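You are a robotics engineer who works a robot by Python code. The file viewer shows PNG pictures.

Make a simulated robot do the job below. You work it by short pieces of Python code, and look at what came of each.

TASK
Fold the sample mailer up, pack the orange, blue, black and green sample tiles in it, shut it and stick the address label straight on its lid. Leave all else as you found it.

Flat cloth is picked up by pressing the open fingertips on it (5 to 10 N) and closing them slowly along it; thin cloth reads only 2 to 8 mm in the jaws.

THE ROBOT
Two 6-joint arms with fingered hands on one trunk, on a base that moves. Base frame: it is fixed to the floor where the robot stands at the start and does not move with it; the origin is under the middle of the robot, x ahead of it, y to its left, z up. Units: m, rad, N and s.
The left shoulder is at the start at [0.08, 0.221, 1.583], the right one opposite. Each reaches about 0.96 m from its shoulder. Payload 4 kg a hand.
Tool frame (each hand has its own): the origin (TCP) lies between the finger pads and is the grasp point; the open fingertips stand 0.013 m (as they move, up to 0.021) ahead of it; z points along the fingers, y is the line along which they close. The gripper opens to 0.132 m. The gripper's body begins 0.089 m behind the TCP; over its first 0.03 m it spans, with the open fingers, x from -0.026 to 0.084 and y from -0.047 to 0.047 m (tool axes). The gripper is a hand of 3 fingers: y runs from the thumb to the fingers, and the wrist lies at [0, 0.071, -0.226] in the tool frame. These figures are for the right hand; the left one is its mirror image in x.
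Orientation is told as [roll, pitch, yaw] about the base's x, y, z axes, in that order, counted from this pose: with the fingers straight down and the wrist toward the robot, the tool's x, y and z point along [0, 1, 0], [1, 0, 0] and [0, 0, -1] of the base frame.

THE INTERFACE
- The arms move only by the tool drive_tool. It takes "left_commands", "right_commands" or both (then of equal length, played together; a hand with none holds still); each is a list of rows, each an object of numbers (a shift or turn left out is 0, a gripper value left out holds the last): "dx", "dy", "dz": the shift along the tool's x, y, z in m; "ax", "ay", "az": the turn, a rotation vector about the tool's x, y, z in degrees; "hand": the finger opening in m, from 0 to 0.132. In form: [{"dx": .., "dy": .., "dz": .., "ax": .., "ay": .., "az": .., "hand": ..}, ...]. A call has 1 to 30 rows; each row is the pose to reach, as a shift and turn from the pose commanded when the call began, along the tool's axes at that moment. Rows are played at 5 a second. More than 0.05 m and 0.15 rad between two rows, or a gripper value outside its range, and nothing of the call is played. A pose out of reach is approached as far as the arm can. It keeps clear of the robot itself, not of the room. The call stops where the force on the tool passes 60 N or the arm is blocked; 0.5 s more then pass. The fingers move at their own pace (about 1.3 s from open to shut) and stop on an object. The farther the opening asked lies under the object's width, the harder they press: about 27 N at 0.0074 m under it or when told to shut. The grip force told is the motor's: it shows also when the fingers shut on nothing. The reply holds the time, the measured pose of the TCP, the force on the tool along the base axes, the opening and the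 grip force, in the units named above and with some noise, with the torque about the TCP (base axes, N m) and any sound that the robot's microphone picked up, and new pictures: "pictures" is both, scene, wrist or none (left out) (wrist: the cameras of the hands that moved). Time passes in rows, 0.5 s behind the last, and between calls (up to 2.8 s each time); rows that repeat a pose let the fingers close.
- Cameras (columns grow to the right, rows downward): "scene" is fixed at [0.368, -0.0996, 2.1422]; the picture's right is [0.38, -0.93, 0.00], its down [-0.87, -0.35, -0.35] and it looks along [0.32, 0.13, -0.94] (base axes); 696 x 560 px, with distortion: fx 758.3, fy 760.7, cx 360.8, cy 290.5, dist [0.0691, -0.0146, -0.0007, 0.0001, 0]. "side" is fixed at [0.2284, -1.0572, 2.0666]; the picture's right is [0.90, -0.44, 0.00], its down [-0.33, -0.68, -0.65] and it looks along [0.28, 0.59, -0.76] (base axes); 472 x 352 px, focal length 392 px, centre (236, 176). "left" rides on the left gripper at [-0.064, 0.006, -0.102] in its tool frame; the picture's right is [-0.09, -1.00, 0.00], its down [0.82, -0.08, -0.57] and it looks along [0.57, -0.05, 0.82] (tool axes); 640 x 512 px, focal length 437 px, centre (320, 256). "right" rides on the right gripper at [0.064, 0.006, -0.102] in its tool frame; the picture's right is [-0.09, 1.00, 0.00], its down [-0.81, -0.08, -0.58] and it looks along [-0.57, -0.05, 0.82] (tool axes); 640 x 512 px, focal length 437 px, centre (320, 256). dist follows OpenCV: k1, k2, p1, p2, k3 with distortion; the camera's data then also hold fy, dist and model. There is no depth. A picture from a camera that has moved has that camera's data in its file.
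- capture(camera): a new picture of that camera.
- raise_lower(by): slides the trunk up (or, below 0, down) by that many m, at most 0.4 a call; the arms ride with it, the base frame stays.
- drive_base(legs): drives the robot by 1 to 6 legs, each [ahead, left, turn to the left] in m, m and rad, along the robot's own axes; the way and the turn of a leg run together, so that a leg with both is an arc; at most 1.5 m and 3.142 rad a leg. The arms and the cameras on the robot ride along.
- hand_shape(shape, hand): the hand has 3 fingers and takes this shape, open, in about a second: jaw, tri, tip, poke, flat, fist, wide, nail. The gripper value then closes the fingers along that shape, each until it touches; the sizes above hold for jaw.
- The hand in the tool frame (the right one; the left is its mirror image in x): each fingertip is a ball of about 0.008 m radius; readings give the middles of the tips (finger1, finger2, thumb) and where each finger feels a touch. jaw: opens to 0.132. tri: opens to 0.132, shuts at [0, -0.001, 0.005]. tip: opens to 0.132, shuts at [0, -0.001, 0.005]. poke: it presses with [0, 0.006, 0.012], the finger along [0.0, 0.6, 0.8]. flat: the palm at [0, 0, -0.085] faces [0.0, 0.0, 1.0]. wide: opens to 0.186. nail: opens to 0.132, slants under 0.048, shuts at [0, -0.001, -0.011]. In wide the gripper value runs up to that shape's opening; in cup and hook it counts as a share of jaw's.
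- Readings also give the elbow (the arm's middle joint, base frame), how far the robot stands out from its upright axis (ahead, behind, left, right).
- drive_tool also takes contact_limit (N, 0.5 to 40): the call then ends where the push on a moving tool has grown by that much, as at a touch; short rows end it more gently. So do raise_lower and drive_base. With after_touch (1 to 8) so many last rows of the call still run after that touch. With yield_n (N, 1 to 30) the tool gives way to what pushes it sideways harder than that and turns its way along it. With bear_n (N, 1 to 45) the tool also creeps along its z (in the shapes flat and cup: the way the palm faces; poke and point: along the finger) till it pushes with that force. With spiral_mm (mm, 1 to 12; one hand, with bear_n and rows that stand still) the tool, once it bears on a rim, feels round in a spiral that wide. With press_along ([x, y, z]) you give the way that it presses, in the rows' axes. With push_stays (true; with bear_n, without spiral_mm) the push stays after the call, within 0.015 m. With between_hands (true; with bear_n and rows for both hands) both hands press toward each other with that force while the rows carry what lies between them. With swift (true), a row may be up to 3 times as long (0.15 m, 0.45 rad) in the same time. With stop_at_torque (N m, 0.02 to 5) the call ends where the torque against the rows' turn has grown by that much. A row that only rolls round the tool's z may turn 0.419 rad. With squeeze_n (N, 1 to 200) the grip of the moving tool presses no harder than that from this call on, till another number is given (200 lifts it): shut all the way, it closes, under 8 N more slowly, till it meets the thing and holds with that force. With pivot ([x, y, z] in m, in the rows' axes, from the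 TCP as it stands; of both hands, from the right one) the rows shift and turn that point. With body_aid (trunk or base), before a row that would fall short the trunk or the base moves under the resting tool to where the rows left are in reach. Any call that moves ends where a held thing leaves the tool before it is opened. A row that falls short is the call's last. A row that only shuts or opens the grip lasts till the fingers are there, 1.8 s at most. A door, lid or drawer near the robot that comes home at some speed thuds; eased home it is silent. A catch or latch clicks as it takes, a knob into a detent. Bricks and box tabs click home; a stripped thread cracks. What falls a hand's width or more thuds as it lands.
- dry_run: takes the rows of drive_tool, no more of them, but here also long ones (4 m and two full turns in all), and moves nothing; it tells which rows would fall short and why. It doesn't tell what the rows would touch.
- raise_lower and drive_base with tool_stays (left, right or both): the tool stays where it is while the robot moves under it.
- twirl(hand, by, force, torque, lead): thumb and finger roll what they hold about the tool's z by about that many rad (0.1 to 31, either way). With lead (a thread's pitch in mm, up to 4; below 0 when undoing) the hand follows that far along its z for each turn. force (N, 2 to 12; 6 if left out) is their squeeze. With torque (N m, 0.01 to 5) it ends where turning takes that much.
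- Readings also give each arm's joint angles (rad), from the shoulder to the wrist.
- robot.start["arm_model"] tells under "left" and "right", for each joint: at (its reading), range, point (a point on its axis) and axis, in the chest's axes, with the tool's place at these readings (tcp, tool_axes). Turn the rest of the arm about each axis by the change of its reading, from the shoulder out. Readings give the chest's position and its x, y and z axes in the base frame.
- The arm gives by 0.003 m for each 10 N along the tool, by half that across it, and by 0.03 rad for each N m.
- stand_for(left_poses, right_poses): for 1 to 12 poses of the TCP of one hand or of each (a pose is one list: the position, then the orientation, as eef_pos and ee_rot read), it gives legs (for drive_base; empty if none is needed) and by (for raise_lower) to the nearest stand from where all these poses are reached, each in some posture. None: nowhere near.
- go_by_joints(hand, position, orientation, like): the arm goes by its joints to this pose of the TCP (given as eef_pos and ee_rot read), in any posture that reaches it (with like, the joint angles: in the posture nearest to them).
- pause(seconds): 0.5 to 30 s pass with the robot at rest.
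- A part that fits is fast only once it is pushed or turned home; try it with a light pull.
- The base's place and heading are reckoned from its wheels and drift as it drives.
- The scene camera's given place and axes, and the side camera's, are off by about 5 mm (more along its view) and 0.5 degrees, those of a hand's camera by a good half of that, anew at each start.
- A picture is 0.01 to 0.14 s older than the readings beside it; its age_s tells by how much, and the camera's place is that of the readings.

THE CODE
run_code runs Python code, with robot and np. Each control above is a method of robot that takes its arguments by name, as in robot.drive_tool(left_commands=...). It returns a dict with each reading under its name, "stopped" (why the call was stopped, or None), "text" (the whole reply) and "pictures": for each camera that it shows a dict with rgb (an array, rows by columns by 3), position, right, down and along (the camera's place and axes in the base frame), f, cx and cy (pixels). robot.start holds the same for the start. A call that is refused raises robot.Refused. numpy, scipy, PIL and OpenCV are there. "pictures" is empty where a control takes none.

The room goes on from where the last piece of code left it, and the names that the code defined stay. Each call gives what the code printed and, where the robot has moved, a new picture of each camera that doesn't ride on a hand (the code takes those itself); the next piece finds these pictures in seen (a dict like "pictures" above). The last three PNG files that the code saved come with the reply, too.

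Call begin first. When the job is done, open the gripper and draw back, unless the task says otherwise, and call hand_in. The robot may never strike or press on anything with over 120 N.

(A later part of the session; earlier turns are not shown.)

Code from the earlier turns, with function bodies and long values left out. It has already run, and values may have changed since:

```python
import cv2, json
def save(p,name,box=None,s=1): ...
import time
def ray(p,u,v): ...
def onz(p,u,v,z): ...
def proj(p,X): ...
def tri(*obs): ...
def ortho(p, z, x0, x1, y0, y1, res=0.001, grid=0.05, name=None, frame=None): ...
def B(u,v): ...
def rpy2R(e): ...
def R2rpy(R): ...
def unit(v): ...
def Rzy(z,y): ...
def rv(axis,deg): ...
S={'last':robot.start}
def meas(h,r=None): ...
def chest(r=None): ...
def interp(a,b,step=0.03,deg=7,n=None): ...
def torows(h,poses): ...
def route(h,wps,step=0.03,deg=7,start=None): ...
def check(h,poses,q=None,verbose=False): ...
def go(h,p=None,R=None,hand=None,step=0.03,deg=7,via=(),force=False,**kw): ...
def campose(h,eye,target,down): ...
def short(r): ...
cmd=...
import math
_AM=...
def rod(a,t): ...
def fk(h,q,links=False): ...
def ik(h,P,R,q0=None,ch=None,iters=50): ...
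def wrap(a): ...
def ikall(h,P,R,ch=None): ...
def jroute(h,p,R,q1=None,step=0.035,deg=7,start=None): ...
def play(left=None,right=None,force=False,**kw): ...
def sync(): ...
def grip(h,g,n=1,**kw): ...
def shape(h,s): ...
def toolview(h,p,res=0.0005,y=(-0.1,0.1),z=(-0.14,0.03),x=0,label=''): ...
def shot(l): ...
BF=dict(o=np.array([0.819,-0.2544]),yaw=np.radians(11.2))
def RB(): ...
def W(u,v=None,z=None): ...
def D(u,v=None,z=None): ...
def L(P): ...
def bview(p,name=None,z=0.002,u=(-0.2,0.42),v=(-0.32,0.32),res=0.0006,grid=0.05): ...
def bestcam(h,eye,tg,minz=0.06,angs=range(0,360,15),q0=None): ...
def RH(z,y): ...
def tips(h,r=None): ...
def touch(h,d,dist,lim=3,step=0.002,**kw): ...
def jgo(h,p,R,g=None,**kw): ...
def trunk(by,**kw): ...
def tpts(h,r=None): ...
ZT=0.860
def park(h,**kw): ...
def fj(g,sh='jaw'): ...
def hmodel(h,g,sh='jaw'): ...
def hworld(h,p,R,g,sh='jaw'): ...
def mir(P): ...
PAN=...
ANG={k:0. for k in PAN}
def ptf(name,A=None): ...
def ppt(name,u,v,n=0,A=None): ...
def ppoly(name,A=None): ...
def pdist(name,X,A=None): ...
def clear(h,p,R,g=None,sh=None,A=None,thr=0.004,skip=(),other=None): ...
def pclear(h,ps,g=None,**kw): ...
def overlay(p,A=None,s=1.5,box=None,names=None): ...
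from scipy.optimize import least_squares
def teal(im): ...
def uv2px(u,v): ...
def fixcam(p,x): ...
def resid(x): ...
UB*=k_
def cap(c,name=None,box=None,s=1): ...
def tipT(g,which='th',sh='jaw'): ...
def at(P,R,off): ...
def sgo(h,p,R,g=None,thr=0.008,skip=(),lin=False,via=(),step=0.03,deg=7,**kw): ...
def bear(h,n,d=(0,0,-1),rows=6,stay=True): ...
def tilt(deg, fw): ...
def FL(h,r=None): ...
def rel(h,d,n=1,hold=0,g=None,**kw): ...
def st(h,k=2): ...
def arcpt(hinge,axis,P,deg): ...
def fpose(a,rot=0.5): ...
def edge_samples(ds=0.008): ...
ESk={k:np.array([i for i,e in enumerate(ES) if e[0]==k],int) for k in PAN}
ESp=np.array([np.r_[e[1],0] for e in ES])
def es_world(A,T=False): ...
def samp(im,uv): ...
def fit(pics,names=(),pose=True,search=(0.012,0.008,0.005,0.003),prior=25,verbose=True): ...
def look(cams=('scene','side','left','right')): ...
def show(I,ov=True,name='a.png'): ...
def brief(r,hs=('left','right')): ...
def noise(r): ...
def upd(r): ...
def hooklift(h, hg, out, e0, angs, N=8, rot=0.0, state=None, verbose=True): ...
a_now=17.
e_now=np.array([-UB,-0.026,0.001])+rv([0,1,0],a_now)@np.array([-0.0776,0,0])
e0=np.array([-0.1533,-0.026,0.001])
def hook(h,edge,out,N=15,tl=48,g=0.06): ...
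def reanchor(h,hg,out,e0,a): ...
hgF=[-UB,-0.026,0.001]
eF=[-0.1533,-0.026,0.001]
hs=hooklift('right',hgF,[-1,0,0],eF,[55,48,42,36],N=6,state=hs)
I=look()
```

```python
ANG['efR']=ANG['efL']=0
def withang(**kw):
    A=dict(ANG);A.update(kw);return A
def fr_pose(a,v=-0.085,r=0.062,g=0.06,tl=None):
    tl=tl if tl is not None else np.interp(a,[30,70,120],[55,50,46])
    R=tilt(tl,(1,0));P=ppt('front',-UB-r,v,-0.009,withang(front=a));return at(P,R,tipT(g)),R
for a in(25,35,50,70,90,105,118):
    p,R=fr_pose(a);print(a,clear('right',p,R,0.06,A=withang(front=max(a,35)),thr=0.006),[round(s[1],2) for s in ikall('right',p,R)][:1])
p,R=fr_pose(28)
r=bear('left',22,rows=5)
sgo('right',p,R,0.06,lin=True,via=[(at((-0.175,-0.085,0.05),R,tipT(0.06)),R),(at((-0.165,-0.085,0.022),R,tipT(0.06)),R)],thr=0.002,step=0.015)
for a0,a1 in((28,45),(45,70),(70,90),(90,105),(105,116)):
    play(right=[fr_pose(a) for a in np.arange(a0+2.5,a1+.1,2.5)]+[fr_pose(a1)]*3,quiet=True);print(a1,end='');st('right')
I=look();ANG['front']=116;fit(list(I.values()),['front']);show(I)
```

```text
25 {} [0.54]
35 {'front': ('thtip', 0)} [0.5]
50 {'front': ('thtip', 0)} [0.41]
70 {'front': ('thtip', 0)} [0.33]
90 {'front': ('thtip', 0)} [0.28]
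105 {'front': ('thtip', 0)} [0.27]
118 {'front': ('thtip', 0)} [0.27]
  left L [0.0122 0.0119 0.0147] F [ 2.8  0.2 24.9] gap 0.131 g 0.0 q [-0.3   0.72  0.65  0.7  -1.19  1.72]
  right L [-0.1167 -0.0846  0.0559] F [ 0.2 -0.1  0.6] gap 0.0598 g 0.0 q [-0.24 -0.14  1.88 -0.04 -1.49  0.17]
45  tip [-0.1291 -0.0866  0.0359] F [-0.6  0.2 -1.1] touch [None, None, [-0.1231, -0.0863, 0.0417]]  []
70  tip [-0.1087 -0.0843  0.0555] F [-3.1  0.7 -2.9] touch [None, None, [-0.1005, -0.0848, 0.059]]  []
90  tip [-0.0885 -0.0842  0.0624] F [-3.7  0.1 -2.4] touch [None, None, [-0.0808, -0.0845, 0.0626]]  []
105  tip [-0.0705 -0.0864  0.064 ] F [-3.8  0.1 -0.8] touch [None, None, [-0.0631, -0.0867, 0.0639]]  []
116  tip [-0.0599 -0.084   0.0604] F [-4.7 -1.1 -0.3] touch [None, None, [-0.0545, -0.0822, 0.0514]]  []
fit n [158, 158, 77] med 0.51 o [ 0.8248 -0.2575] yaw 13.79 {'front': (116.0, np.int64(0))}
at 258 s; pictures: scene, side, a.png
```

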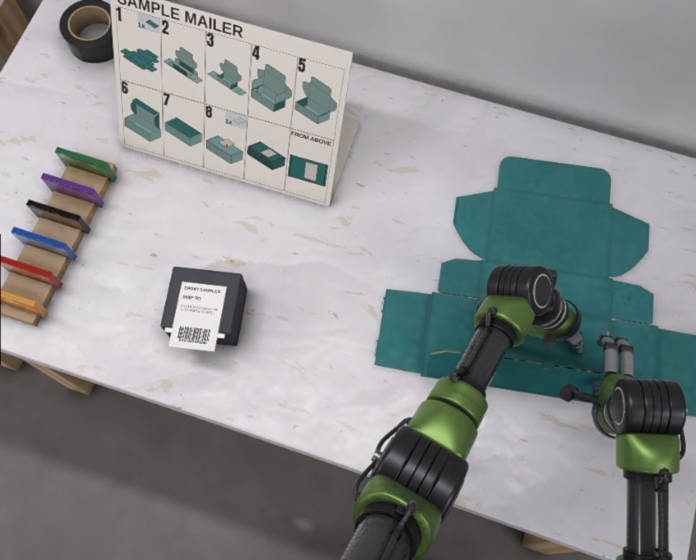

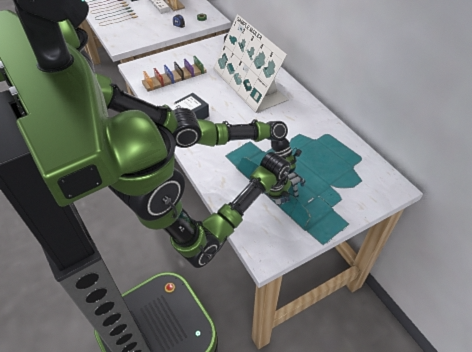

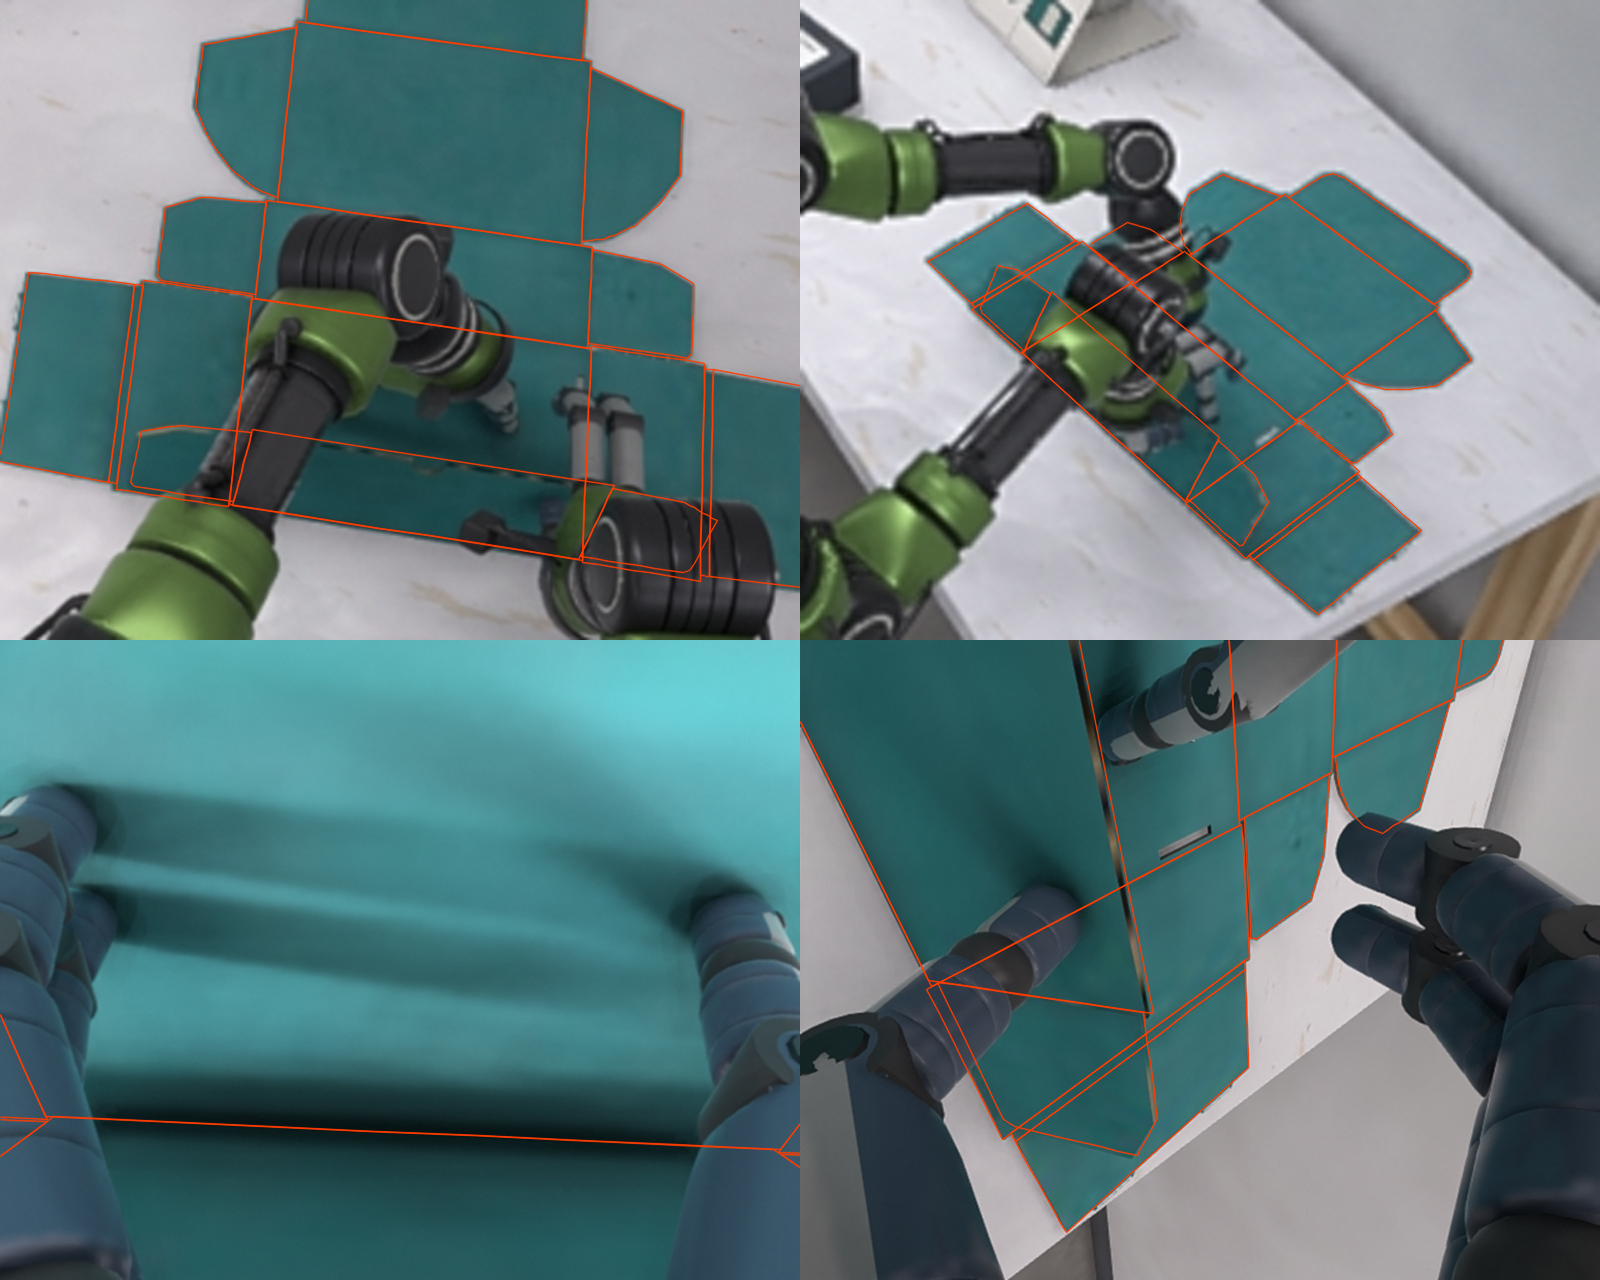

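```python
def freeedge(k):
    par,hp,od,poly=PAN[k];ix=ESk[k];d=(ESp[ix,:2]-np.array(hp))@np.array(od,float);return ix[d>0.01]
def scan(pics,k,lo,hi,step=0.5,also=(),setit=True):
    ix=np.concatenate([freeedge(j) for j in (k,)+tuple(also)]);sc_=[];angs=np.arange(lo,hi,step)
    maps=[]
    for p in pics:
        f=p['rgb'].astype(np.float32)+6;c=(f[...,1]-f[...,0])/(f[...,1]+f[...,0]);lg=np.log(f[...,1])
        s=1.0 if p['rgb'].shape[1]==640 else 0.6
        g=sum(w*np.hypot(cv2.Sobel(cv2.GaussianBlur(m,(0,0),s),cv2.CV_32F,1,0),cv2.Sobel(cv2.GaussianBlur(m,(0,0),s),cv2.CV_32F,0,1)) for w,m in((2.5,c),(1,lg)))
        maps.append(cv2.GaussianBlur(np.minimum(g,0.5),(0,0),s*1.5))
    for a in angs:
        X=es_world(withang(**{k:a}))[ix];row=[]
        for p,m in zip(pics,maps):
            v=samp(m,np.clip(proj(p,X),-1e4,1e4)[None])[0];ok=(v>=0)&(((X-p['position'])@p['along'])>0.03);row.append(np.where(ok,v,0.06).mean())
        sc_.append(row)
    sc_=np.array(sc_);b=angs[sc_.sum(1).argmax()]
    print('scan',k,b,[(float(angs[c.argmax()]),round(float(c.max()-np.median(c)),2)) for c in sc_.T])
    if setit: ANG[k]=float(b)
    return b
play(right=[fr_pose(a) for a in np.arange(113,68,-4)],quiet=True)
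I=look(('scene','side','right'));scan(list(I.values()),'front',70,110,also=('efR','efL'))
upd(robot.pause(seconds=15))
I=look(('scene','side','right'));scan(list(I.values()),'front',70,110,also=('efR','efL'));show(I)
```

```text
scan front 74.5 [(75.5, 0.12), (70.0, 0.05), (74.5, 0.08)]
scan front 74.5 [(76.0, 0.13), (70.0, 0.04), (74.5, 0.08)]
at 276 s; pictures: scene, side, a.png
```

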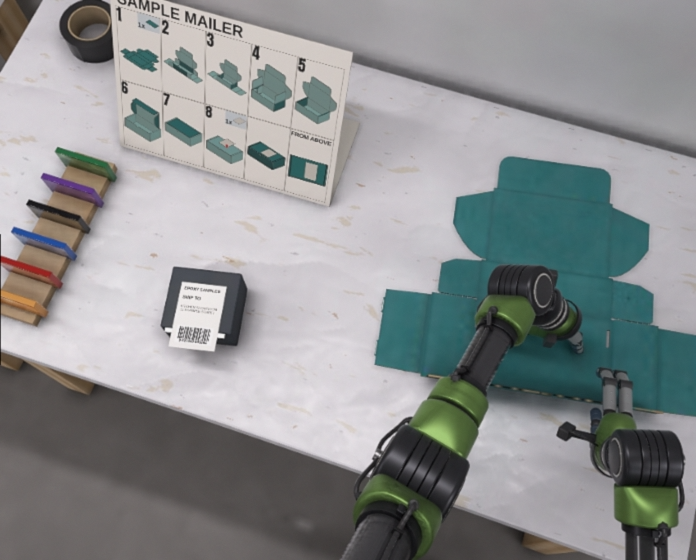

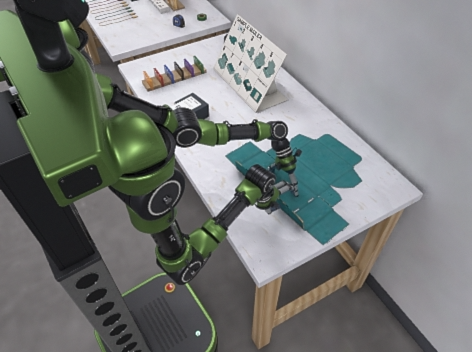

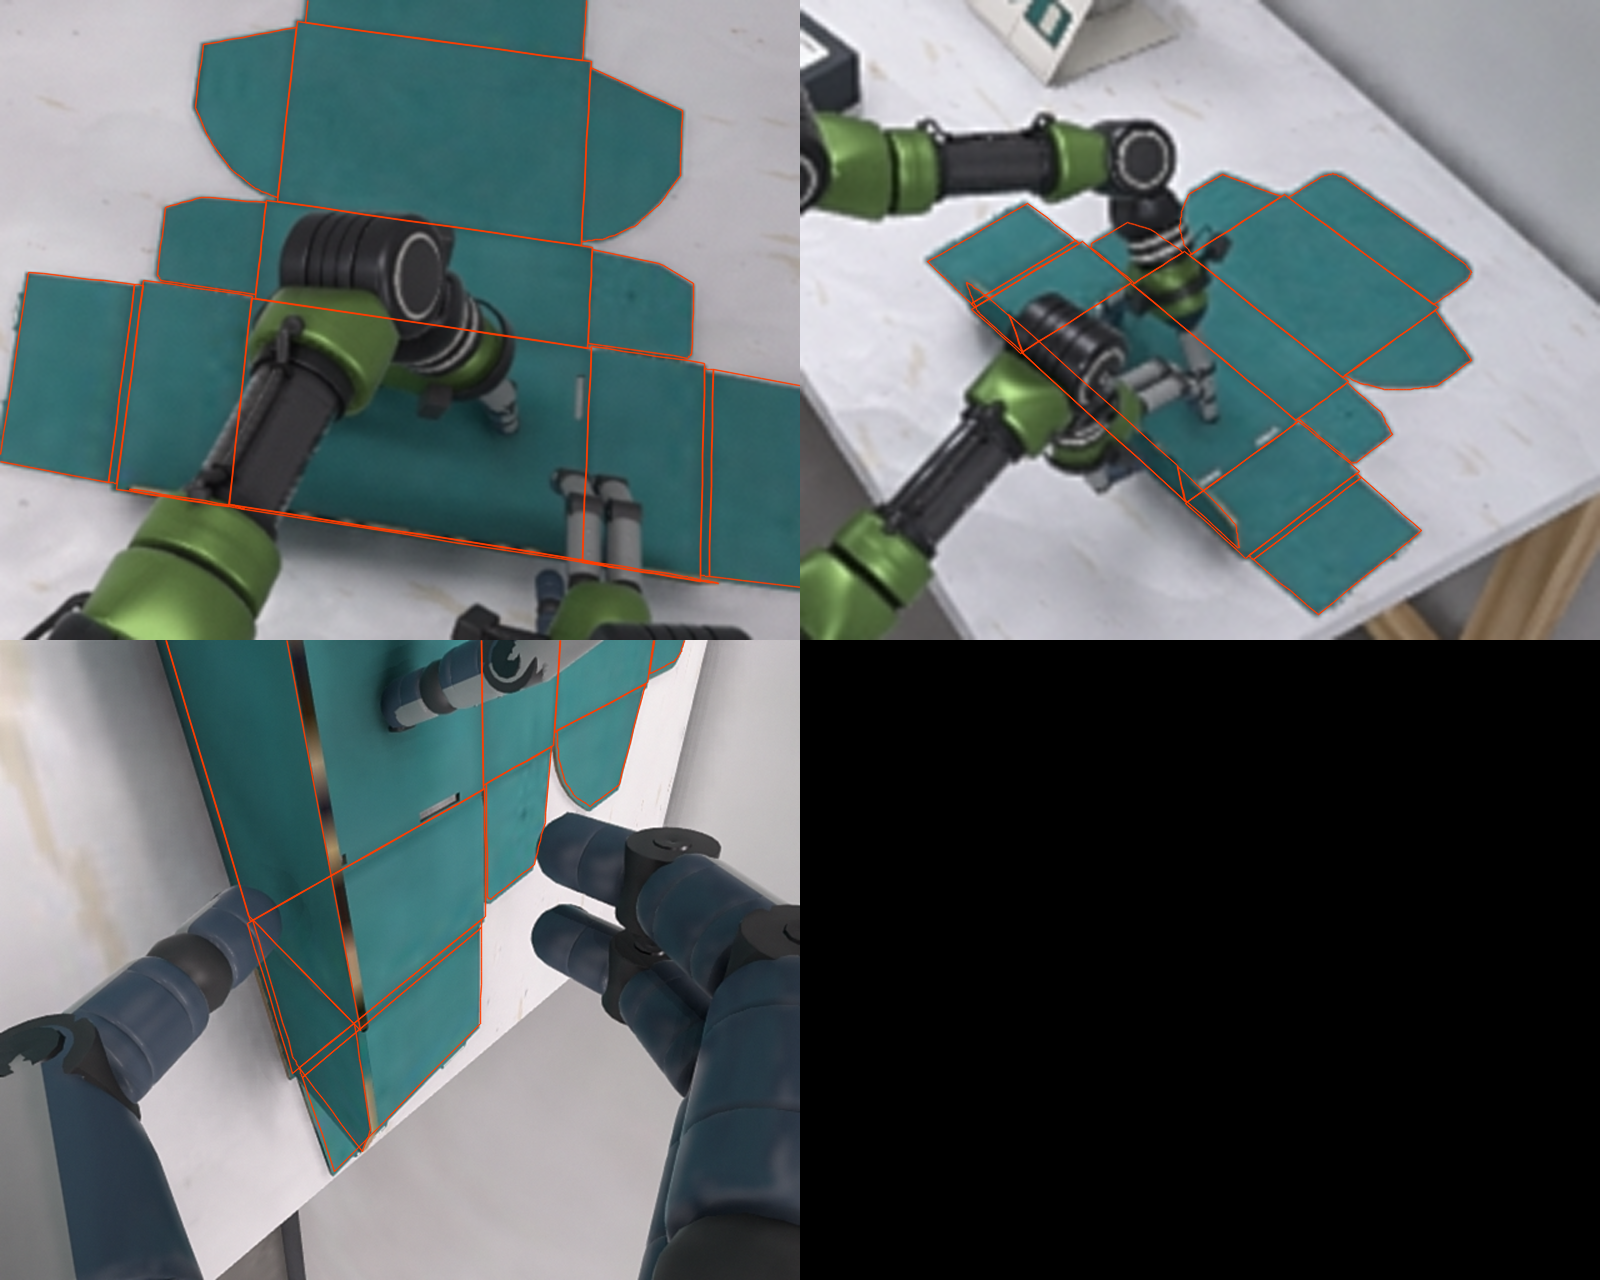

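```python
for a in(120,130,138):
    p,R=fr_pose(a,v=-0.09);print(a,clear('right',p,R,0.06,A=withang(front=a),thr=0.01),clear('left',*cmd['left'],A=withang(front=a),thr=0.01,skip=('base','other','table')))
play(right=[fr_pose(a,v=-0.09) for a in np.arange(70,137.1,3.35)]+[fr_pose(137,v=-0.09)]*3,quiet=True);st('right')
I=look(('scene','right'));scan(list(I.values()),'front',120,150,also=('efR','efL'))
play(right=[fr_pose(a,v=-0.09) for a in np.arange(133,72,-4)],quiet=True)
I=look(('scene','side','right'));fit(list(I.values()));scan(list(I.values()),'front',70,110,also=('efR','efL'));show(I)
```

```text
120 {'front': ('thtip', 0)} {}
130 {'front': ('thtip', 0)} {}
138 {'front': ('thtip', 0)} {'front': ('f21', 9)}
  tip [-0.0424 -0.0919  0.0504] F [-7.6 -0.6  3.3] touch [None, None, [-0.037, -0.0894, 0.041]]  []
scan front 136.5 [(131.5, 0.01), (137.0, 0.03)]
fit n [212, 205, 105] med 0.51 o [ 0.8236 -0.2578] yaw 13.82 {}
scan front 94.5 [(75.0, 0.08), (97.0, 0.01), (94.5, 0.08)]
at 285 s; pictures: scene, side, a.png
```

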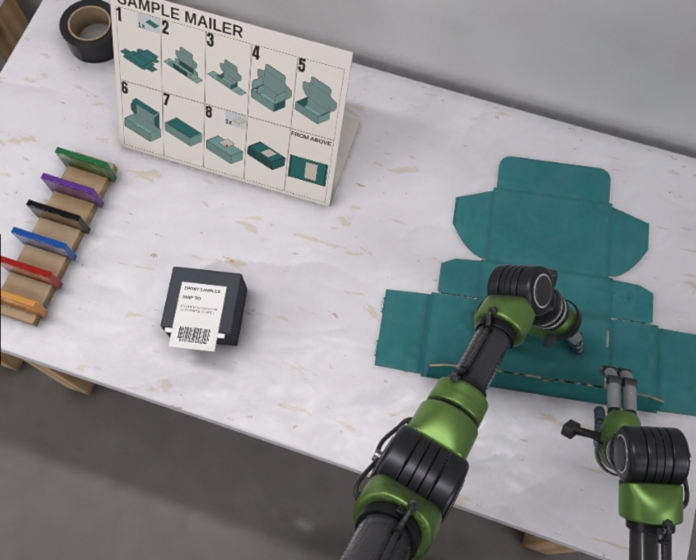

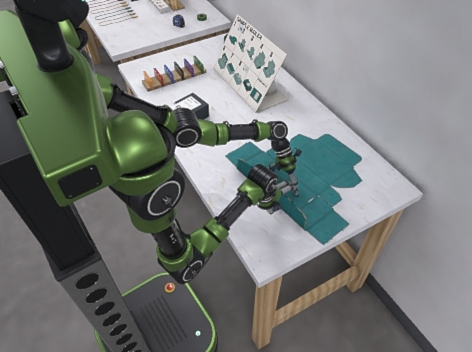

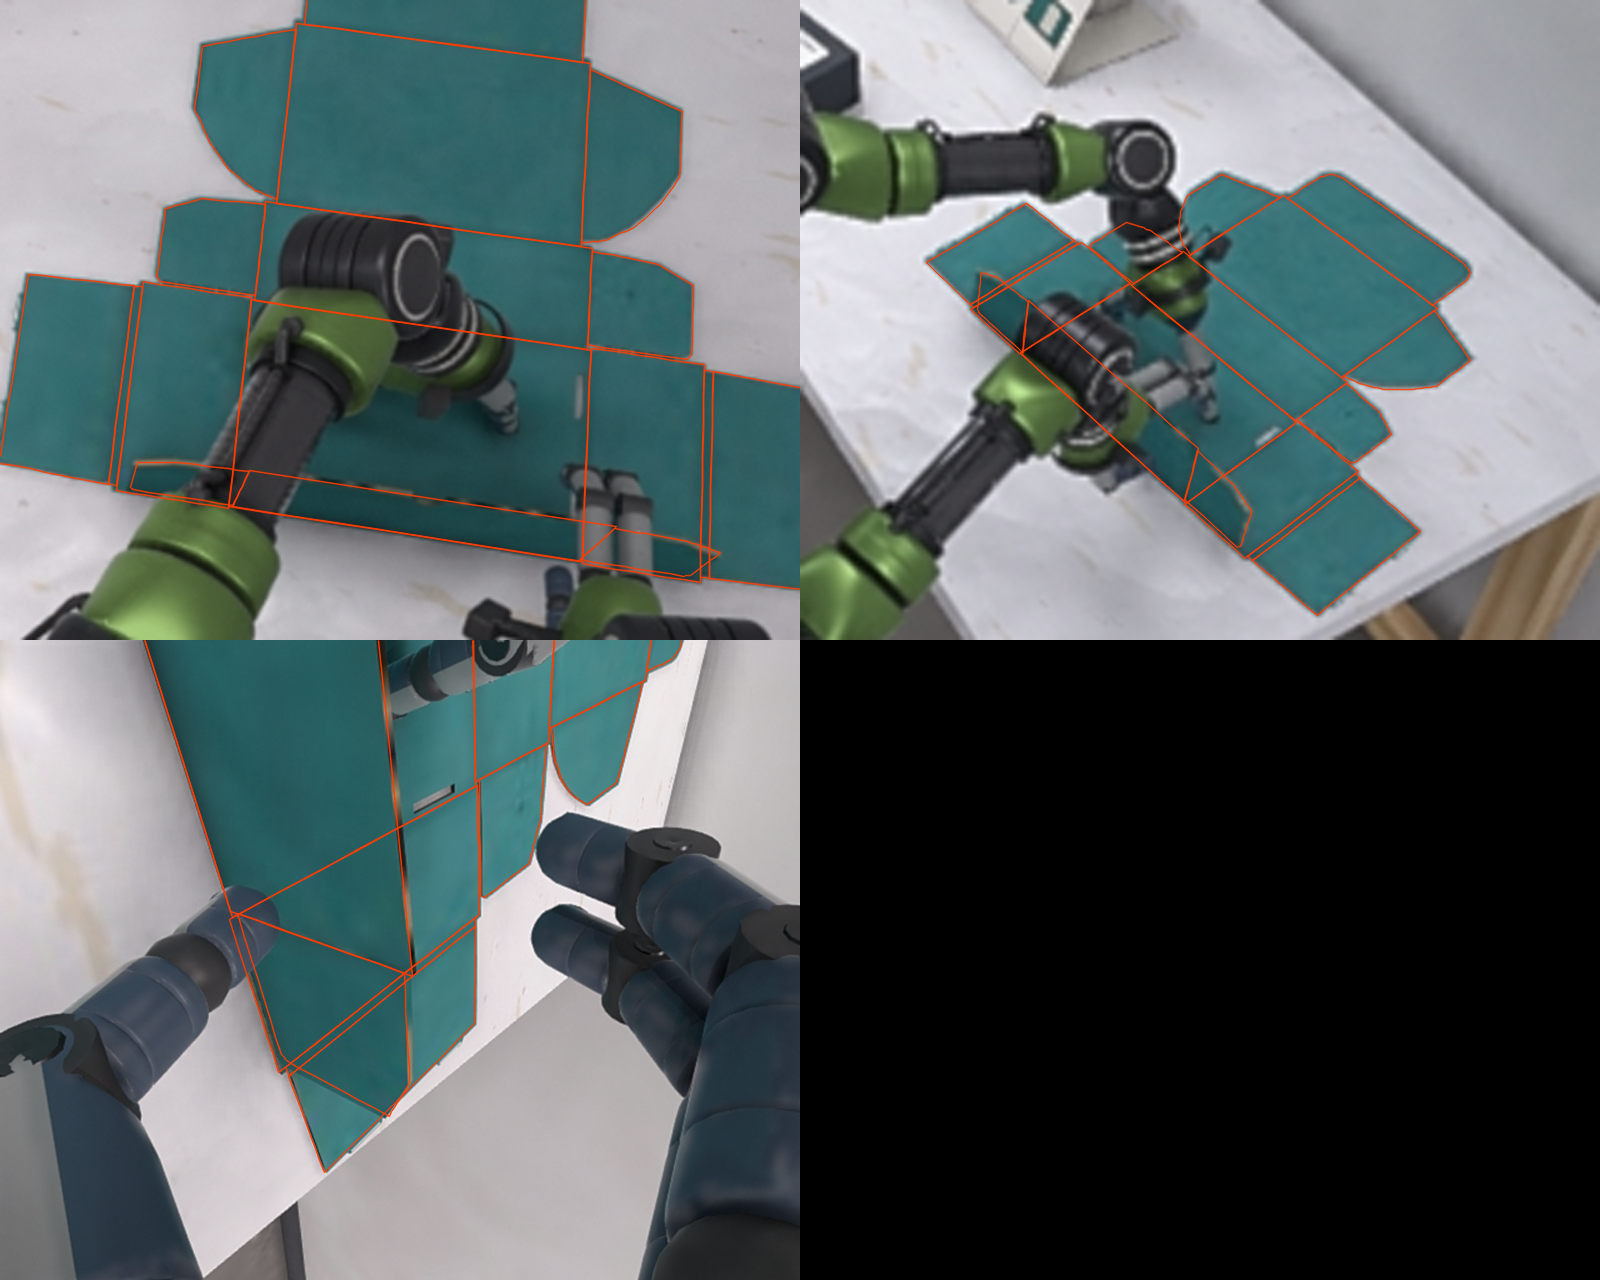

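```python
def cr(a,b): return np.array([a[1]*b[2]-a[2]*b[1],a[2]*b[0]-a[0]*b[2],a[0]*b[1]-a[1]*b[0]])
def pk1(w,u,v):
    u=u-w*(w@u);v=v-w*(w@v);return math.atan2(w@cr(u,v),u@v)
WR=np.array([0,0.0707,-0.2255])
_REF={}
for h in('left','right'):
    m=_AM[h];s=m['pt'][1];e=m['pt'][3];w=m['pt'][5]
    _REF[h]=dict(s=s,l1=np.linalg.norm(e-s),l2=np.linalg.norm(w-e),psi=math.atan2((w-s)[1],(w-s)[0]),al=math.atan2(-(e-s)[2],np.hypot(*(e-s)[:2])),be=math.atan2(-(w-e)[2],np.hypot(*(w-e)[:2])))
def aik(h,P,R,ch=None,flip=False):
    c,Rc=ch or chest();m=_AM[h];f=_REF[h];Rt=Rc.T@R;w=Rc.T@(P+R@WR-c)-f['s']
    rho=math.hypot(w[0],w[1]);d=math.hypot(rho,w[2]);l1,l2=f['l1'],f['l2'];over=d-(l1+l2);d=min(d,l1+l2-1e-6);d=max(d,0.1)
    ph=math.atan2(-w[2],rho);al=ph+math.acos((l1*l1+d*d-l2*l2)/(2*l1*d));be=ph-math.acos(max(-1,min(1,(l2*l2+d*d-l1*l1)/(2*l2*d))))
    psi=math.atan2(w[1],w[0]);d0=(psi-f['psi'])*(1 if h=='left' else -1);d1=al-f['al'];d3=d1-(be-f['be'])
    ax=m['ax'];Q=rod(ax[0],d0)@rod(ax[1],-d1*S1[h])@rod(ax[3],d3)
    M=Q.T@Rt@m['TA'].T;w4,w5,w6=ax[4],ax[5],ax[6];v=M@w6
    k=w4@w5;a=(k*(w5@w6)-w4@v)/(k*k-1);b=(k*(w4@v)-w5@w6)/(k*k-1);x=cr(w4,w5);g=math.sqrt(max(0,1-a*a-b*b-2*a*b*k)/(x@x))
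    for sg in(1,-1):
        z=a*w4+b*w5+sg*g*x;t5=pk1(w5,w6,z)
        if (wrap(m['at'][5]+t5)<0)!=flip: break
    t4=pk1(w4,z,v);N=(rod(w4,t4)@rod(w5,t5)).T@M;t6=pk1(w6,w5,N@w5)
    q=wrap(m['at']+np.array([d0,d1,0,d3,t4,t5,t6]))
    mg=np.minimum(q-m['rg'][:,0],m['rg'][:,1]-q);mg[2]=9;mg[3]=min(m['rg'][3,1]-q[3],-over*12)
    el=f['s']+l1*np.array([math.cos(al)*math.cos(psi),math.cos(al)*math.sin(psi),-math.sin(al)])
    return q,mg,c+Rc@el
for s1 in(1,-1):
    S1={'left':s1,'right':s1}
    for h in('left','right'): print(s1,aik(h,*meas(h))[0].round(2),S['last'][h+'_joint angles'],aik(h,*meas(h))[2],S['last'][h+'_elbow'])
```

```text
1 [-0.29  0.84  0.    0.58  0.71 -1.16  1.69] [-0.297, 0.717, 0.0, 0.656, 0.703, -1.183, 1.716] [ 0.4954 -0.1306  1.2163] [0.4912, -0.1272, 1.207]
1 [-0.19  1.18  0.    1.83 -0.02 -1.69  0.12] [-0.199, 0.009, 0.0, 1.857, -0.017, -1.7, 0.119] [ 0.3277 -0.5126  1.09  ] [0.3273, -0.5131, 1.0894]
-1 [-0.29  0.84  0.    0.58  0.69 -1.22  1.75] [-0.297, 0.717, 0.0, 0.656, 0.703, -1.183, 1.716] [ 0.4954 -0.1306  1.2163] [0.4912, -0.1272, 1.207]
-1 [-0.19  1.18  0.    1.83 -0.06 -2.85  0.06] [-0.199, 0.009, 0.0, 1.857, -0.017, -1.7, 0.119] [ 0.3277 -0.5126  1.09  ] [0.3273, -0.5131, 1.0894]
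at 285 s; pictures: none, as the robot has not moved
```

```python
import inspect
S1={'left':1,'right':1};_aik=aik
def aik(h,P,R,ch=None,flip=False):
    q,mg,el=_aik(h,P,R,ch,flip);m=_AM[h];q[1]=2*m['at'][1]-q[1];mg[1]=min(q[1]-m['rg'][1,0],m['rg'][1,1]-q[1]);return q,mg,el
for h in('left','right'): print(aik(h,*meas(h))[0].round(2),S['last'][h+'_joint angles'])
PK=list(PAN);NV=max(len(PAN[k][3]) for k in PK)
PP=np.array([list(PAN[k][3])+[PAN[k][3][-1]]*(NV-len(PAN[k][3])) for k in PK]);PE=np.roll(PP,-1,1)-PP;PE2=(PE*PE).sum(2)+1e-12
def pstate(A=None):
    T=[ptf(k,A) for k in PK];return np.array([t[0] for t in T]),np.array([t[1] for t in T])
def alldist(X,PS):
    Y=np.einsum('knj,kji->kni',X[None]-PS[1][:,None],PS[0]);d=Y[:,:,None,:2]-PP[:,None]
    tt=np.clip((d*PE[:,None]).sum(3)/PE2[:,None],0,1);de=((d-tt[...,None]*PE[:,None])**2).sum(3).min(2)
    c=PE[:,None,:,0]*d[...,1]-PE[:,None,:,1]*d[...,0];ins=(c>=0).all(2)|(c<=0).all(2)
    return np.sqrt(np.where(ins,0,de)+Y[...,2]**2)-0.001
_HM={}
def hm(h,g,sh='jaw'):
    k=(h,round(g,3),sh)
    if k not in _HM:
        M,nm=hmodel(h,g,sh);_HM[k]=(M,np.array(nm+['arm']*6+['upper']*3))
    return _HM[k]
def body(h,p,R,g,sh='jaw',ch=None):
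    M,nm=hm(h,g,sh);q,mg,el=aik(h,p,R,ch);w=p+R@WR;c,Rc=ch or chest();s=c+Rc@_REF[h]['s']
    X=np.vstack([p+M[:,:3]@R.T,w+(el-w)*np.array([.16,.33,.5,.66,.83,1])[:,None],el+(s-el)*np.array([.2,.4,.6])[:,None]])
    return L(X),np.r_[M[:,3],.05,.042,.042,.05,.055,.07,.06,.055,.055],nm,q,mg
OBST=[] # extra spheres in world: (centre, radius)
def cur(h): return (cmd[h][0],cmd[h][1],S['last'][h+'_finger_gap'],S['last'][h+'_shape'])
def evalpose(h,p,R,g,PS,allow=(),oth=None,sh='jaw',ch=None):
    X,rad,nm,q,mg=body(h,p,R,g,sh,ch);d=np.vstack([alldist(X,PS),X[None,:,2]])-rad;names=PK+['table']
    for pn,parts,off in allow:
        msk=np.isin(nm,parts)
        for k in pn: d[names.index(k),msk]+=off
    if oth is not None:
        d=np.vstack([d,(np.linalg.norm(X[:,None]-oth[0][None],axis=2)-oth[1][None]).min(1)-rad-0.01]);names=names+['other']
    if OBST:
        d=np.vstack([d,(np.linalg.norm(X[:,None]-L(np.array([o[0] for o in OBST]))[None],axis=2)-np.array([o[1] for o in OBST])[None]).min(1)-rad]);names=names+['obst']
    i,j=np.unravel_index(d.argmin(),d.shape)
    return d,(round(d[i,j]*1000,1),names[i],str(nm[j])),q,mg
def rvm(w): return cv2.Rodrigues(np.array(w,float))[0]
from scipy.optimize import minimize
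def plan(h,steps,Rk,allow=(),other='cur',sh='jaw',ch=None,want=0.012,reg=0.3,smooth=0.3,extra=None,verbose=True,it=40,jw=0.18):
    # steps: list of (point in box frame, tool offset, gap, angles); Rk: key orientations (start guess) spread over the steps
    o='left' if h=='right' else 'right';oth=None if other is None else body(o,*(cur(o) if other=='cur' else other),ch=ch)[:2]
    PSs=[pstate(s[3]) for s in steps];K=len(Rk);ts=np.linspace(0,K-1,len(steps)) if len(steps)>1 else [0]
    def keys(x): return [rvm(x[3*i:3*i+3])@Rk[i] for i in range(K)]
    def Rat(Ks,t):
        if K==1: return Ks[0]
        i=min(int(t),K-2);return rvm(cv2.Rodrigues(Ks[i+1]@Ks[i].T)[0].ravel()*(t-i))@Ks[i]
    def f(x,rep=False):
        Ks=keys(x);r=[reg*x];out=[]
        for i in range(K-1): r.append(smooth*cv2.Rodrigues(Ks[i+1]@Ks[i].T)[0].ravel())
        for s,PS,t in zip(steps,PSs,ts):
            R=Rat(Ks,t);p=at(s[0],R,s[1]);d,w,q,mg=evalpose(h,p,R,s[2],PS,allow,oth,sh,ch)
            r+=[np.maximum(0,want-d.min(0))*120,np.maximum(0,jw-mg)*12,[max(0,0.25-abs(q[5]))*8]]
            if extra: r.append(np.atleast_1d(extra(R,s,t)))
            out.append((w,round(mg.min(),2),int(mg.argmin())))
        return out if rep else np.concatenate(r)
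    s_=least_squares(f,np.zeros(3*K),diff_step=None,max_nfev=it,x_scale=0.2,ftol=1e-3,xtol=1e-3);Ks=keys(s_.x);rep=f(s_.x,True)
    if verbose:
        print('cost %.2f'%s_.cost,'worst',min((r[0],i) for i,r in enumerate(rep)),'joint',min((r[1],r[2],i) for i,r in enumerate(rep)))
        for R in Ks: print('   z',(R[:,2]@RB()).round(2),'y',(R[:,1]@RB()).round(2))
    return (lambda t:Rat(Ks,t*(K-1))),s_.cost,rep
BF0=dict(BF);BF.update(o=np.array([0.67,-0.235]),yaw=np.radians(8))
t=time.time()
# right thumb behind the lid from the right side
steps=[(ppt('lid',0.20,-0.115,-0.009,withang(back=a)),tipT(0.06),0.06,withang(back=a)) for a in np.linspace(15,138,9)]
al=[(['lid','wingR'],['thtip'],0.03),(['lid','wingR'],['th2'],0.01)]
Rf,c,rep=plan('right',steps,[RH([0.3,1,-0.2],[0,0,1]),RH([0,1,-0.2],[-0.7,0,0.7]),RH([0,1,-0.3],[-1,0,0])],al,other=None);print(rep,time.time()-t)
# left pinch on the front wall
steps=[(ppt('front',-UB-0.06,0.0,0,withang(front=a)),np.zeros(3),0.004,withang(front=a)) for a in(95,70)]
Rf,c,rep=plan('left',steps,[tilt(25,(1,0))],[(['front'],['thtip','f1tip','f2tip','th2','f12','f22'],0.03)],other=None);print(rep)
BF.update(BF0)
```

```text
[-0.29  0.75  0.    0.58  0.71 -1.16  1.69] [-0.297, 0.717, 0.0, 0.656, 0.703, -1.183, 1.716]
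[-0.19  0.02  0.    1.83 -0.02 -1.69  0.12] [-0.199, 0.009, 0.0, 1.857, -0.017, -1.7, 0.119]
cost 2.49 worst ((np.float64(4.4), 'table', 'th1'), 0) joint (np.float64(0.13), 6, 7)
   z [ 0.15  0.98 -0.11] y [-0.56  0.18  0.81]
   z [-0.22  0.96  0.17] y [-0.3  -0.23  0.93]
   z [ 0.23  0.88 -0.41] y [-0.97  0.19 -0.13]
[((np.float64(4.4), 'table', 'th1'), np.float64(0.18), 3), ((np.float64(8.2), 'wingR', 'th1'), np.float64(0.18), 3), ((np.float64(10.8), 'wingR', 'th1'), np.float64(0.18), 3), ((np.float64(11.3), 'wingR', 'th2'), np.float64(0.19), 3), ((np.float64(10.8), 'wingR', 'f20'), np.float64(0.18), 3), ((np.float64(10.8), 'wingR', 'th1'), np.float64(0.49), 5), ((np.float64(10.4), 'wingR', 'th1'), np.float64(0.46), 6), ((np.float64(10.7), 'wingR', 'th1'), np.float64(0.13), 6), ((np.float64(5.6), 'front', 'f1tip'), np.float64(0.14), 6)] 2.643322229385376
cost 0.02 worst ((np.float64(11.4), 'front', 'f21'), 0) joint (np.float64(0.18), 5, 0)
   z [ 0.46 -0.54 -0.71] y [ 0.83 -0.03  0.56]
[((np.float64(11.4), 'front', 'f21'), np.float64(0.18), 5), ((np.float64(17.2), 'front', 'f11'), np.float64(0.2), 5)]
at 285 s; pictures: none, as the robot has not moved
```

```python
def pc2(h,ps,g=None,A=None,allow=(),sh=None,other=True):
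    o='left' if h=='right' else 'right';oth=body(o,*cur(o))[:2] if other else None;PS=pstate(A);g=S['last'][h+'_finger_gap'] if g is None else g;sh=sh or S['last'][h+'_shape'];res=[]
    for i,x in enumerate(ps):
        gs=[g]
        if len(x)>2 and x[2] is not None:
            g=g+np.clip(x[2]-g,-0.02,0.02);gs=[g,x[2]]
        for gg in gs:
            d,w,q,mg=evalpose(h,x[0],x[1],gg,PS,allow,oth,sh);res.append((float(w[0]),w[1],w[2],i))
    return min(res)
def mv(h,wps,g=None,lin=True,thr=3,allow=(),step=0.025,deg=7,hold=0,quiet=True,dry=False,**kw):
    if lin: ps=route(h,wps,step,deg)
    else:
        ps=[];a=cmd[h]
        for w in wps: ps+=jroute(h,w[0],w[1],start=a);a=w
    if g is not None: ps=[x[:2]+(g,) for x in ps]
    ps+=[ps[-1]]*hold
    c=pc2(h,ps,allow=allow)
    if dry: print(c,check(h,ps));return
    if c[0]<thr: raise Exception('clearance %s of %d'%(c,len(ps)))
    return play(**{h:ps},quiet=quiet,**kw)
PARK={'left':(np.array([0.68,0.08,1.14]),Rzy([1,0.1,-0.45],[0,0,1])),'right':(np.array([0.72,-0.62,1.12]),Rzy([1,0.1,-0.45],[0,0,1]))}
p,R=cmd['right']
mv('right',[(p+D(-0.02,0,0.02),tilt(60,(1,0))),(p+D(-0.02,-0.05,0.08),tilt(68,(1,0)))]);mv('right',[PARK['right']],lin=False)
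def drag(h,o,yaw,N=12,step=0.008):
    p,R=cmd[h];o0=np.r_[BF['o'],ZT];dy=yaw-BF['yaw'];n=int(max(np.linalg.norm(np.array(o)-BF['o'])/step,abs(dy)/0.03))+1;ps=[]
    for t in np.arange(1,n+1)/n:
        Q=rod([0,0,1],dy*t);ps.append((o0+np.r_[np.array(o)-BF['o'],0]*t+Q@(p-o0),Q@R))
    r=play(**{h:[cmd[h]]*3+ps},bear_n=N,press_along=[float(t) for t in R.T@[0,0,-1]],push_stays=True)
    BF['o']=np.array(o,float);BF['yaw']=yaw;return r
r=drag('left',[0.675,-0.235],np.radians(8))
I=look(('scene','side'));fit(list(I.values()),search=(0.03,0.02,0.012,0.006,0.003));show(I)
```

```text
left L [-0.1273  0.0695  0.0155] F [ 3.8 -2.4 11.1] gap 0.1324 g 0.0 q [-0.28  0.21  1.47  0.68 -1.49  1.82]
fit n [256, 188] med 0.51 o [ 0.7075 -0.2397] yaw 10.12 {}
at 294 s; pictures: scene, side, a.png
```

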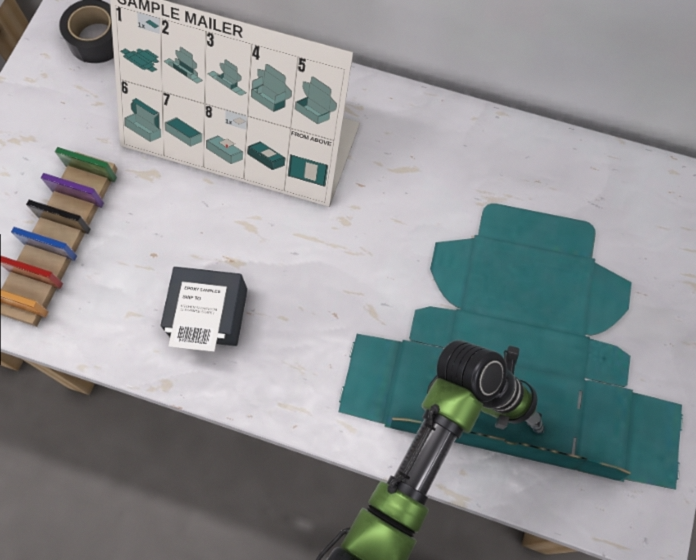

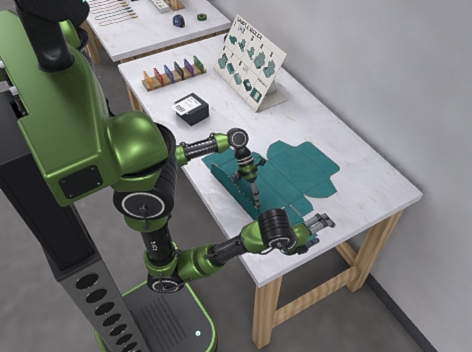

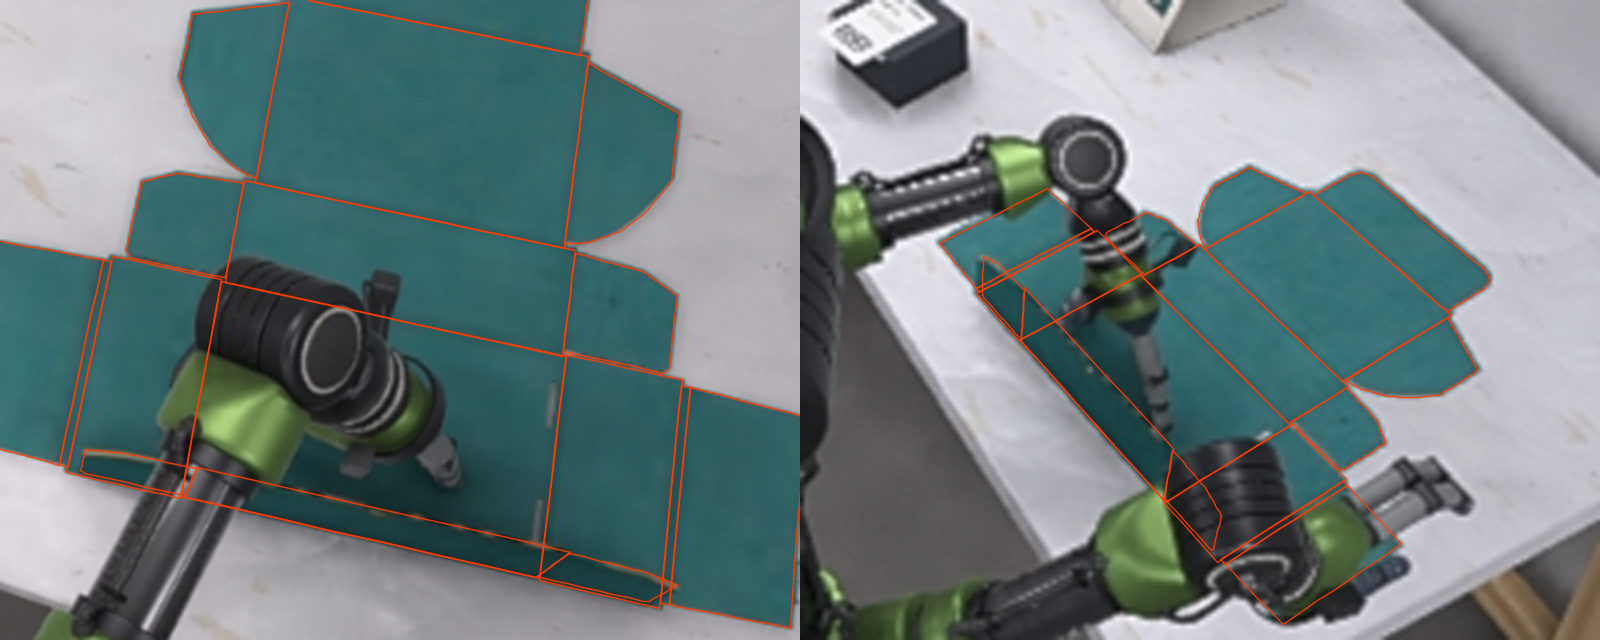

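```python
rel('left',[0.015,0,0.02],2);rel('left',[0,0,0.08],3)
r=trunk(-0.08,tool_stays='both')
TIPSALL=['thtip','f1tip','f2tip','th2','f12','f22']
def tipped(a): # state with the whole blank tipped about the front crease is handled by hand
    return withang(front=a)
steps=[(ppt('front',-UB-0.058,0.04,0,withang(front=a)),np.zeros(3),0.004,withang(front=a)) for a in(94,60)]
Rf,c,rep=plan('left',steps,[tilt(35,(1,0))],[(['front'],TIPSALL,0.03)],other=None,extra=lambda R,s,t:10*(R[:,1]@D(0,1,0)));print(rep);Rpin=Rf(0)
steps=[(ppt('lid',0.20,-0.115,-0.009,withang(back=a)),tipT(0.04),0.04,withang(back=a)) for a in np.linspace(20,138,9)]
al=[(['lid','wingR'],['thtip'],0.03),(['lid','wingR'],['th2'],0.01)]
Rf,c,rep=plan('right',steps,[RH([0.3,1,-0.2],[0,0,1]),RH([0,1,-0.2],[-0.7,0,0.7]),RH([0,1,-0.3],[-1,0,0])],al,other=None);print([(float(x[0][0]),)+x[0][1:]+(float(x[1]),x[2]) for x in rep])
```

```text
[0.1761, -0.3236, 1.4229] None
cost 0.14 worst ((np.float64(8.7), 'front', 'f11'), 0) joint (np.float64(0.17), 5, 0)
   z [ 0.47 -0.69 -0.55] y [ 0.76 -0.    0.65]
[((np.float64(8.7), 'front', 'f11'), np.float64(0.17), 5), ((np.float64(17.6), 'front', 'f11'), np.float64(0.2), 5)]
cost 9.81 worst ((np.float64(-0.9), 'efR', 'f12'), 8) joint (np.float64(-0.04), 6, 8)
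   z [ 0.27  0.96 -0.07] y [-0.47  0.19  0.86]
   z [-0.13  0.99 -0.09] y [-0.55  0.    0.83]
   z [-0.15  0.99 -0.08] y [-0.99 -0.14  0.07]
[(7.2, 'wingR', 'th1', 0.17, 3), (7.4, 'wingR', 'th1', 0.29, 3), (8.4, 'wingR', 'th1', 0.44, 3), (9.7, 'wingR', 'th1', 0.6, 3), (11.0, 'wingR', 'th1', 0.5, 5), (11.2, 'wingR', 'th2', 0.55, 5), (10.4, 'wingR', 'f2tip', 0.36, 6), (8.8, 'wingR', 'f2tip', 0.09, 6), (-0.9, 'efR', 'f12', -0.04, 6)]
at 298 s; pictures: scene, side
```

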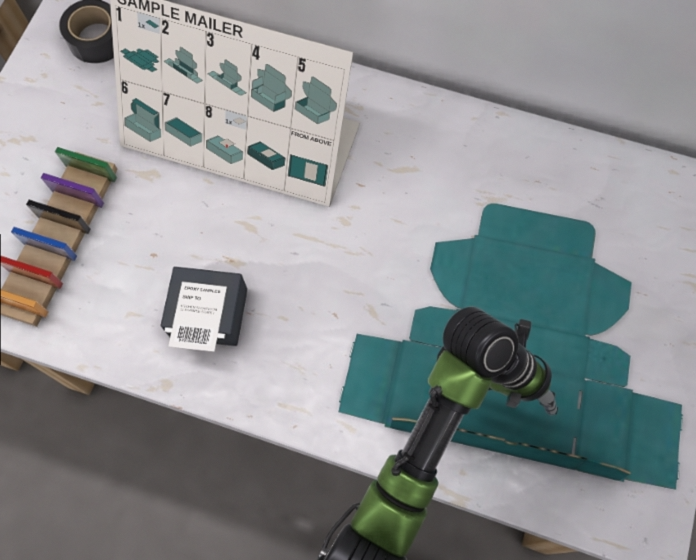

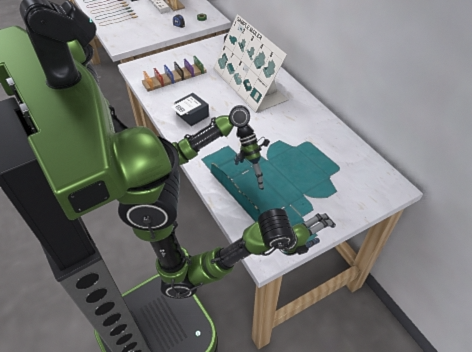

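```python
def ptf(name,A=None):
    A=A or ANG;par,hp,od,poly=PAN[name]
    if par is None:
        Q=rod([0,-1,0],np.radians(A['base']));hp=np.array([-UB,0,0]);return Q,hp-Q@hp+[0,0,0.001]
    R,t=ptf(par,A);Q=rod((od[1],-od[0],0),np.radians(A[name]));hp=np.array([hp[0],hp[1],0])
    return R@Q,t+R@(hp-Q@hp)
gR=0.055
def bstep(a,u=0.21,v=-0.117,g=gR,**k): A=withang(back=a,**k);return (ppt('lid',u,v,-0.009,A),tipT(g),g,A)
al=[(['lid','wingR'],['thtip'],0.03),(['lid','wingR'],['th2'],0.008)]
holdL=(W(-0.01,0.03,0.015),RH([0,0,-1],[0,1,0]),0.1,'jaw')
RfB,c,rep=plan('right',[bstep(a) for a in np.linspace(20,70,6)],[RH([0.3,1,-0.2],[0,0,1]),RH([0,1,-0.2],[-0.7,0,0.7])],al,other=holdL);print([(float(x[0][0]),)+x[0][1:]+(float(x[1]),x[2]) for x in rep])
Rp=tilt(52,(1,0));Pp=ppt('front',-UB-0.054,0.03,0)
pp=at(Pp,Rp,[0,0,0.004]);print(evalpose('left',pp,Rp,0.016,pstate())[1:])
R_in=RfB(0);p_in=at(bstep(20)[0],R_in,tipT(gR));print(L(p_in))
mv('right',[(p_in+D(-0.02,-0.10,0.06),R_in)],g=gR,lin=False,dry=True)
mv('left',[(pp+D(-0.02,0,0.07),Rp)],g=0.05,lin=False,dry=True)
```

```text
cost 0.75 worst ((np.float64(7.9), 'wingR', 'th1'), 0) joint (np.float64(0.17), 3, 0)
   z [0.34 0.94 0.02] y [-0.45  0.14  0.88]
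   z [-0.11  0.97  0.24] y [-0.8  -0.23  0.56]
[(7.9, 'wingR', 'th1', 0.17, 3), (8.8, 'wingR', 'th2', 0.18, 3), (9.0, 'wingR', 'th2', 0.18, 3), (9.3, 'wingR', 'th2', 0.19, 3), (9.6, 'wingR', 'th2', 0.19, 3), (9.9, 'wingR', 'th2', 0.18, 6)]
((np.float64(-1.7), 'front', 'f22'), array([-0.6622, -0.1441,  0.    ,  2.016 , -0.1317, -1.7077,  0.6487]), array([1.2053, 1.0078, 9.    , 0.5496, 2.7307, 0.2994, 2.3533]))
[ 0.1873 -0.1158  0.0706]
(68.8, 'table', 'th1', 17) (0, (0.04, 0, array([ 0.55, -0.  ,  0.  ,  2.36,  0.27, -1.96, -0.45])), array([ 0.36,  0.55,  0.  ,  0.9 ,  0.99, -1.23, -2.08]))
(-8.3, 'front', 'th2', 8) (0, (0.08, 14, array([-0.71, -0.13,  0.  ,  2.21, -0.15, -1.92,  0.66])), array([-0.71, -0.13,  0.  ,  2.21, -0.15, -1.92,  0.66]))
at 298 s; pictures: none, as the robot has not moved
```

```python
mv('right',[(p_in+D(-0.02,-0.10,0.06),R_in)],g=gR,lin=False)
p,R=cmd['left'];Rm=RH([0.6,-0.2,-0.7],[0.6,0.5,0.3])
mv('left',[(W(-0.01,0.04,0.17),Rm),(pp+D(0.0,0,0.09),tilt(60,(1,0)))],g=0.05,lin=False)
mv('left',[(pp+D(0,0,0.04),tilt(55,(1,0))),(pp,Rp)],g=0.05,step=0.012)
r=grip('left',0.016,3,squeeze_n=15);print(tpts('left'))
I=look();show(I)
```

```text
left L [-0.0751  0.0289  0.0576] F [-0.1 -0.1  0.1] gap 0.0128 g 2.4 q [-0.67 -0.16  2.04 -0.13 -1.71  0.65]
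[array([-0.072 ,  0.0175,  0.0665]), array([-0.0717,  0.0414,  0.0665]), array([-0.0736,  0.0286,  0.0468])]
at 312 s; pictures: scene, side, a.png
```

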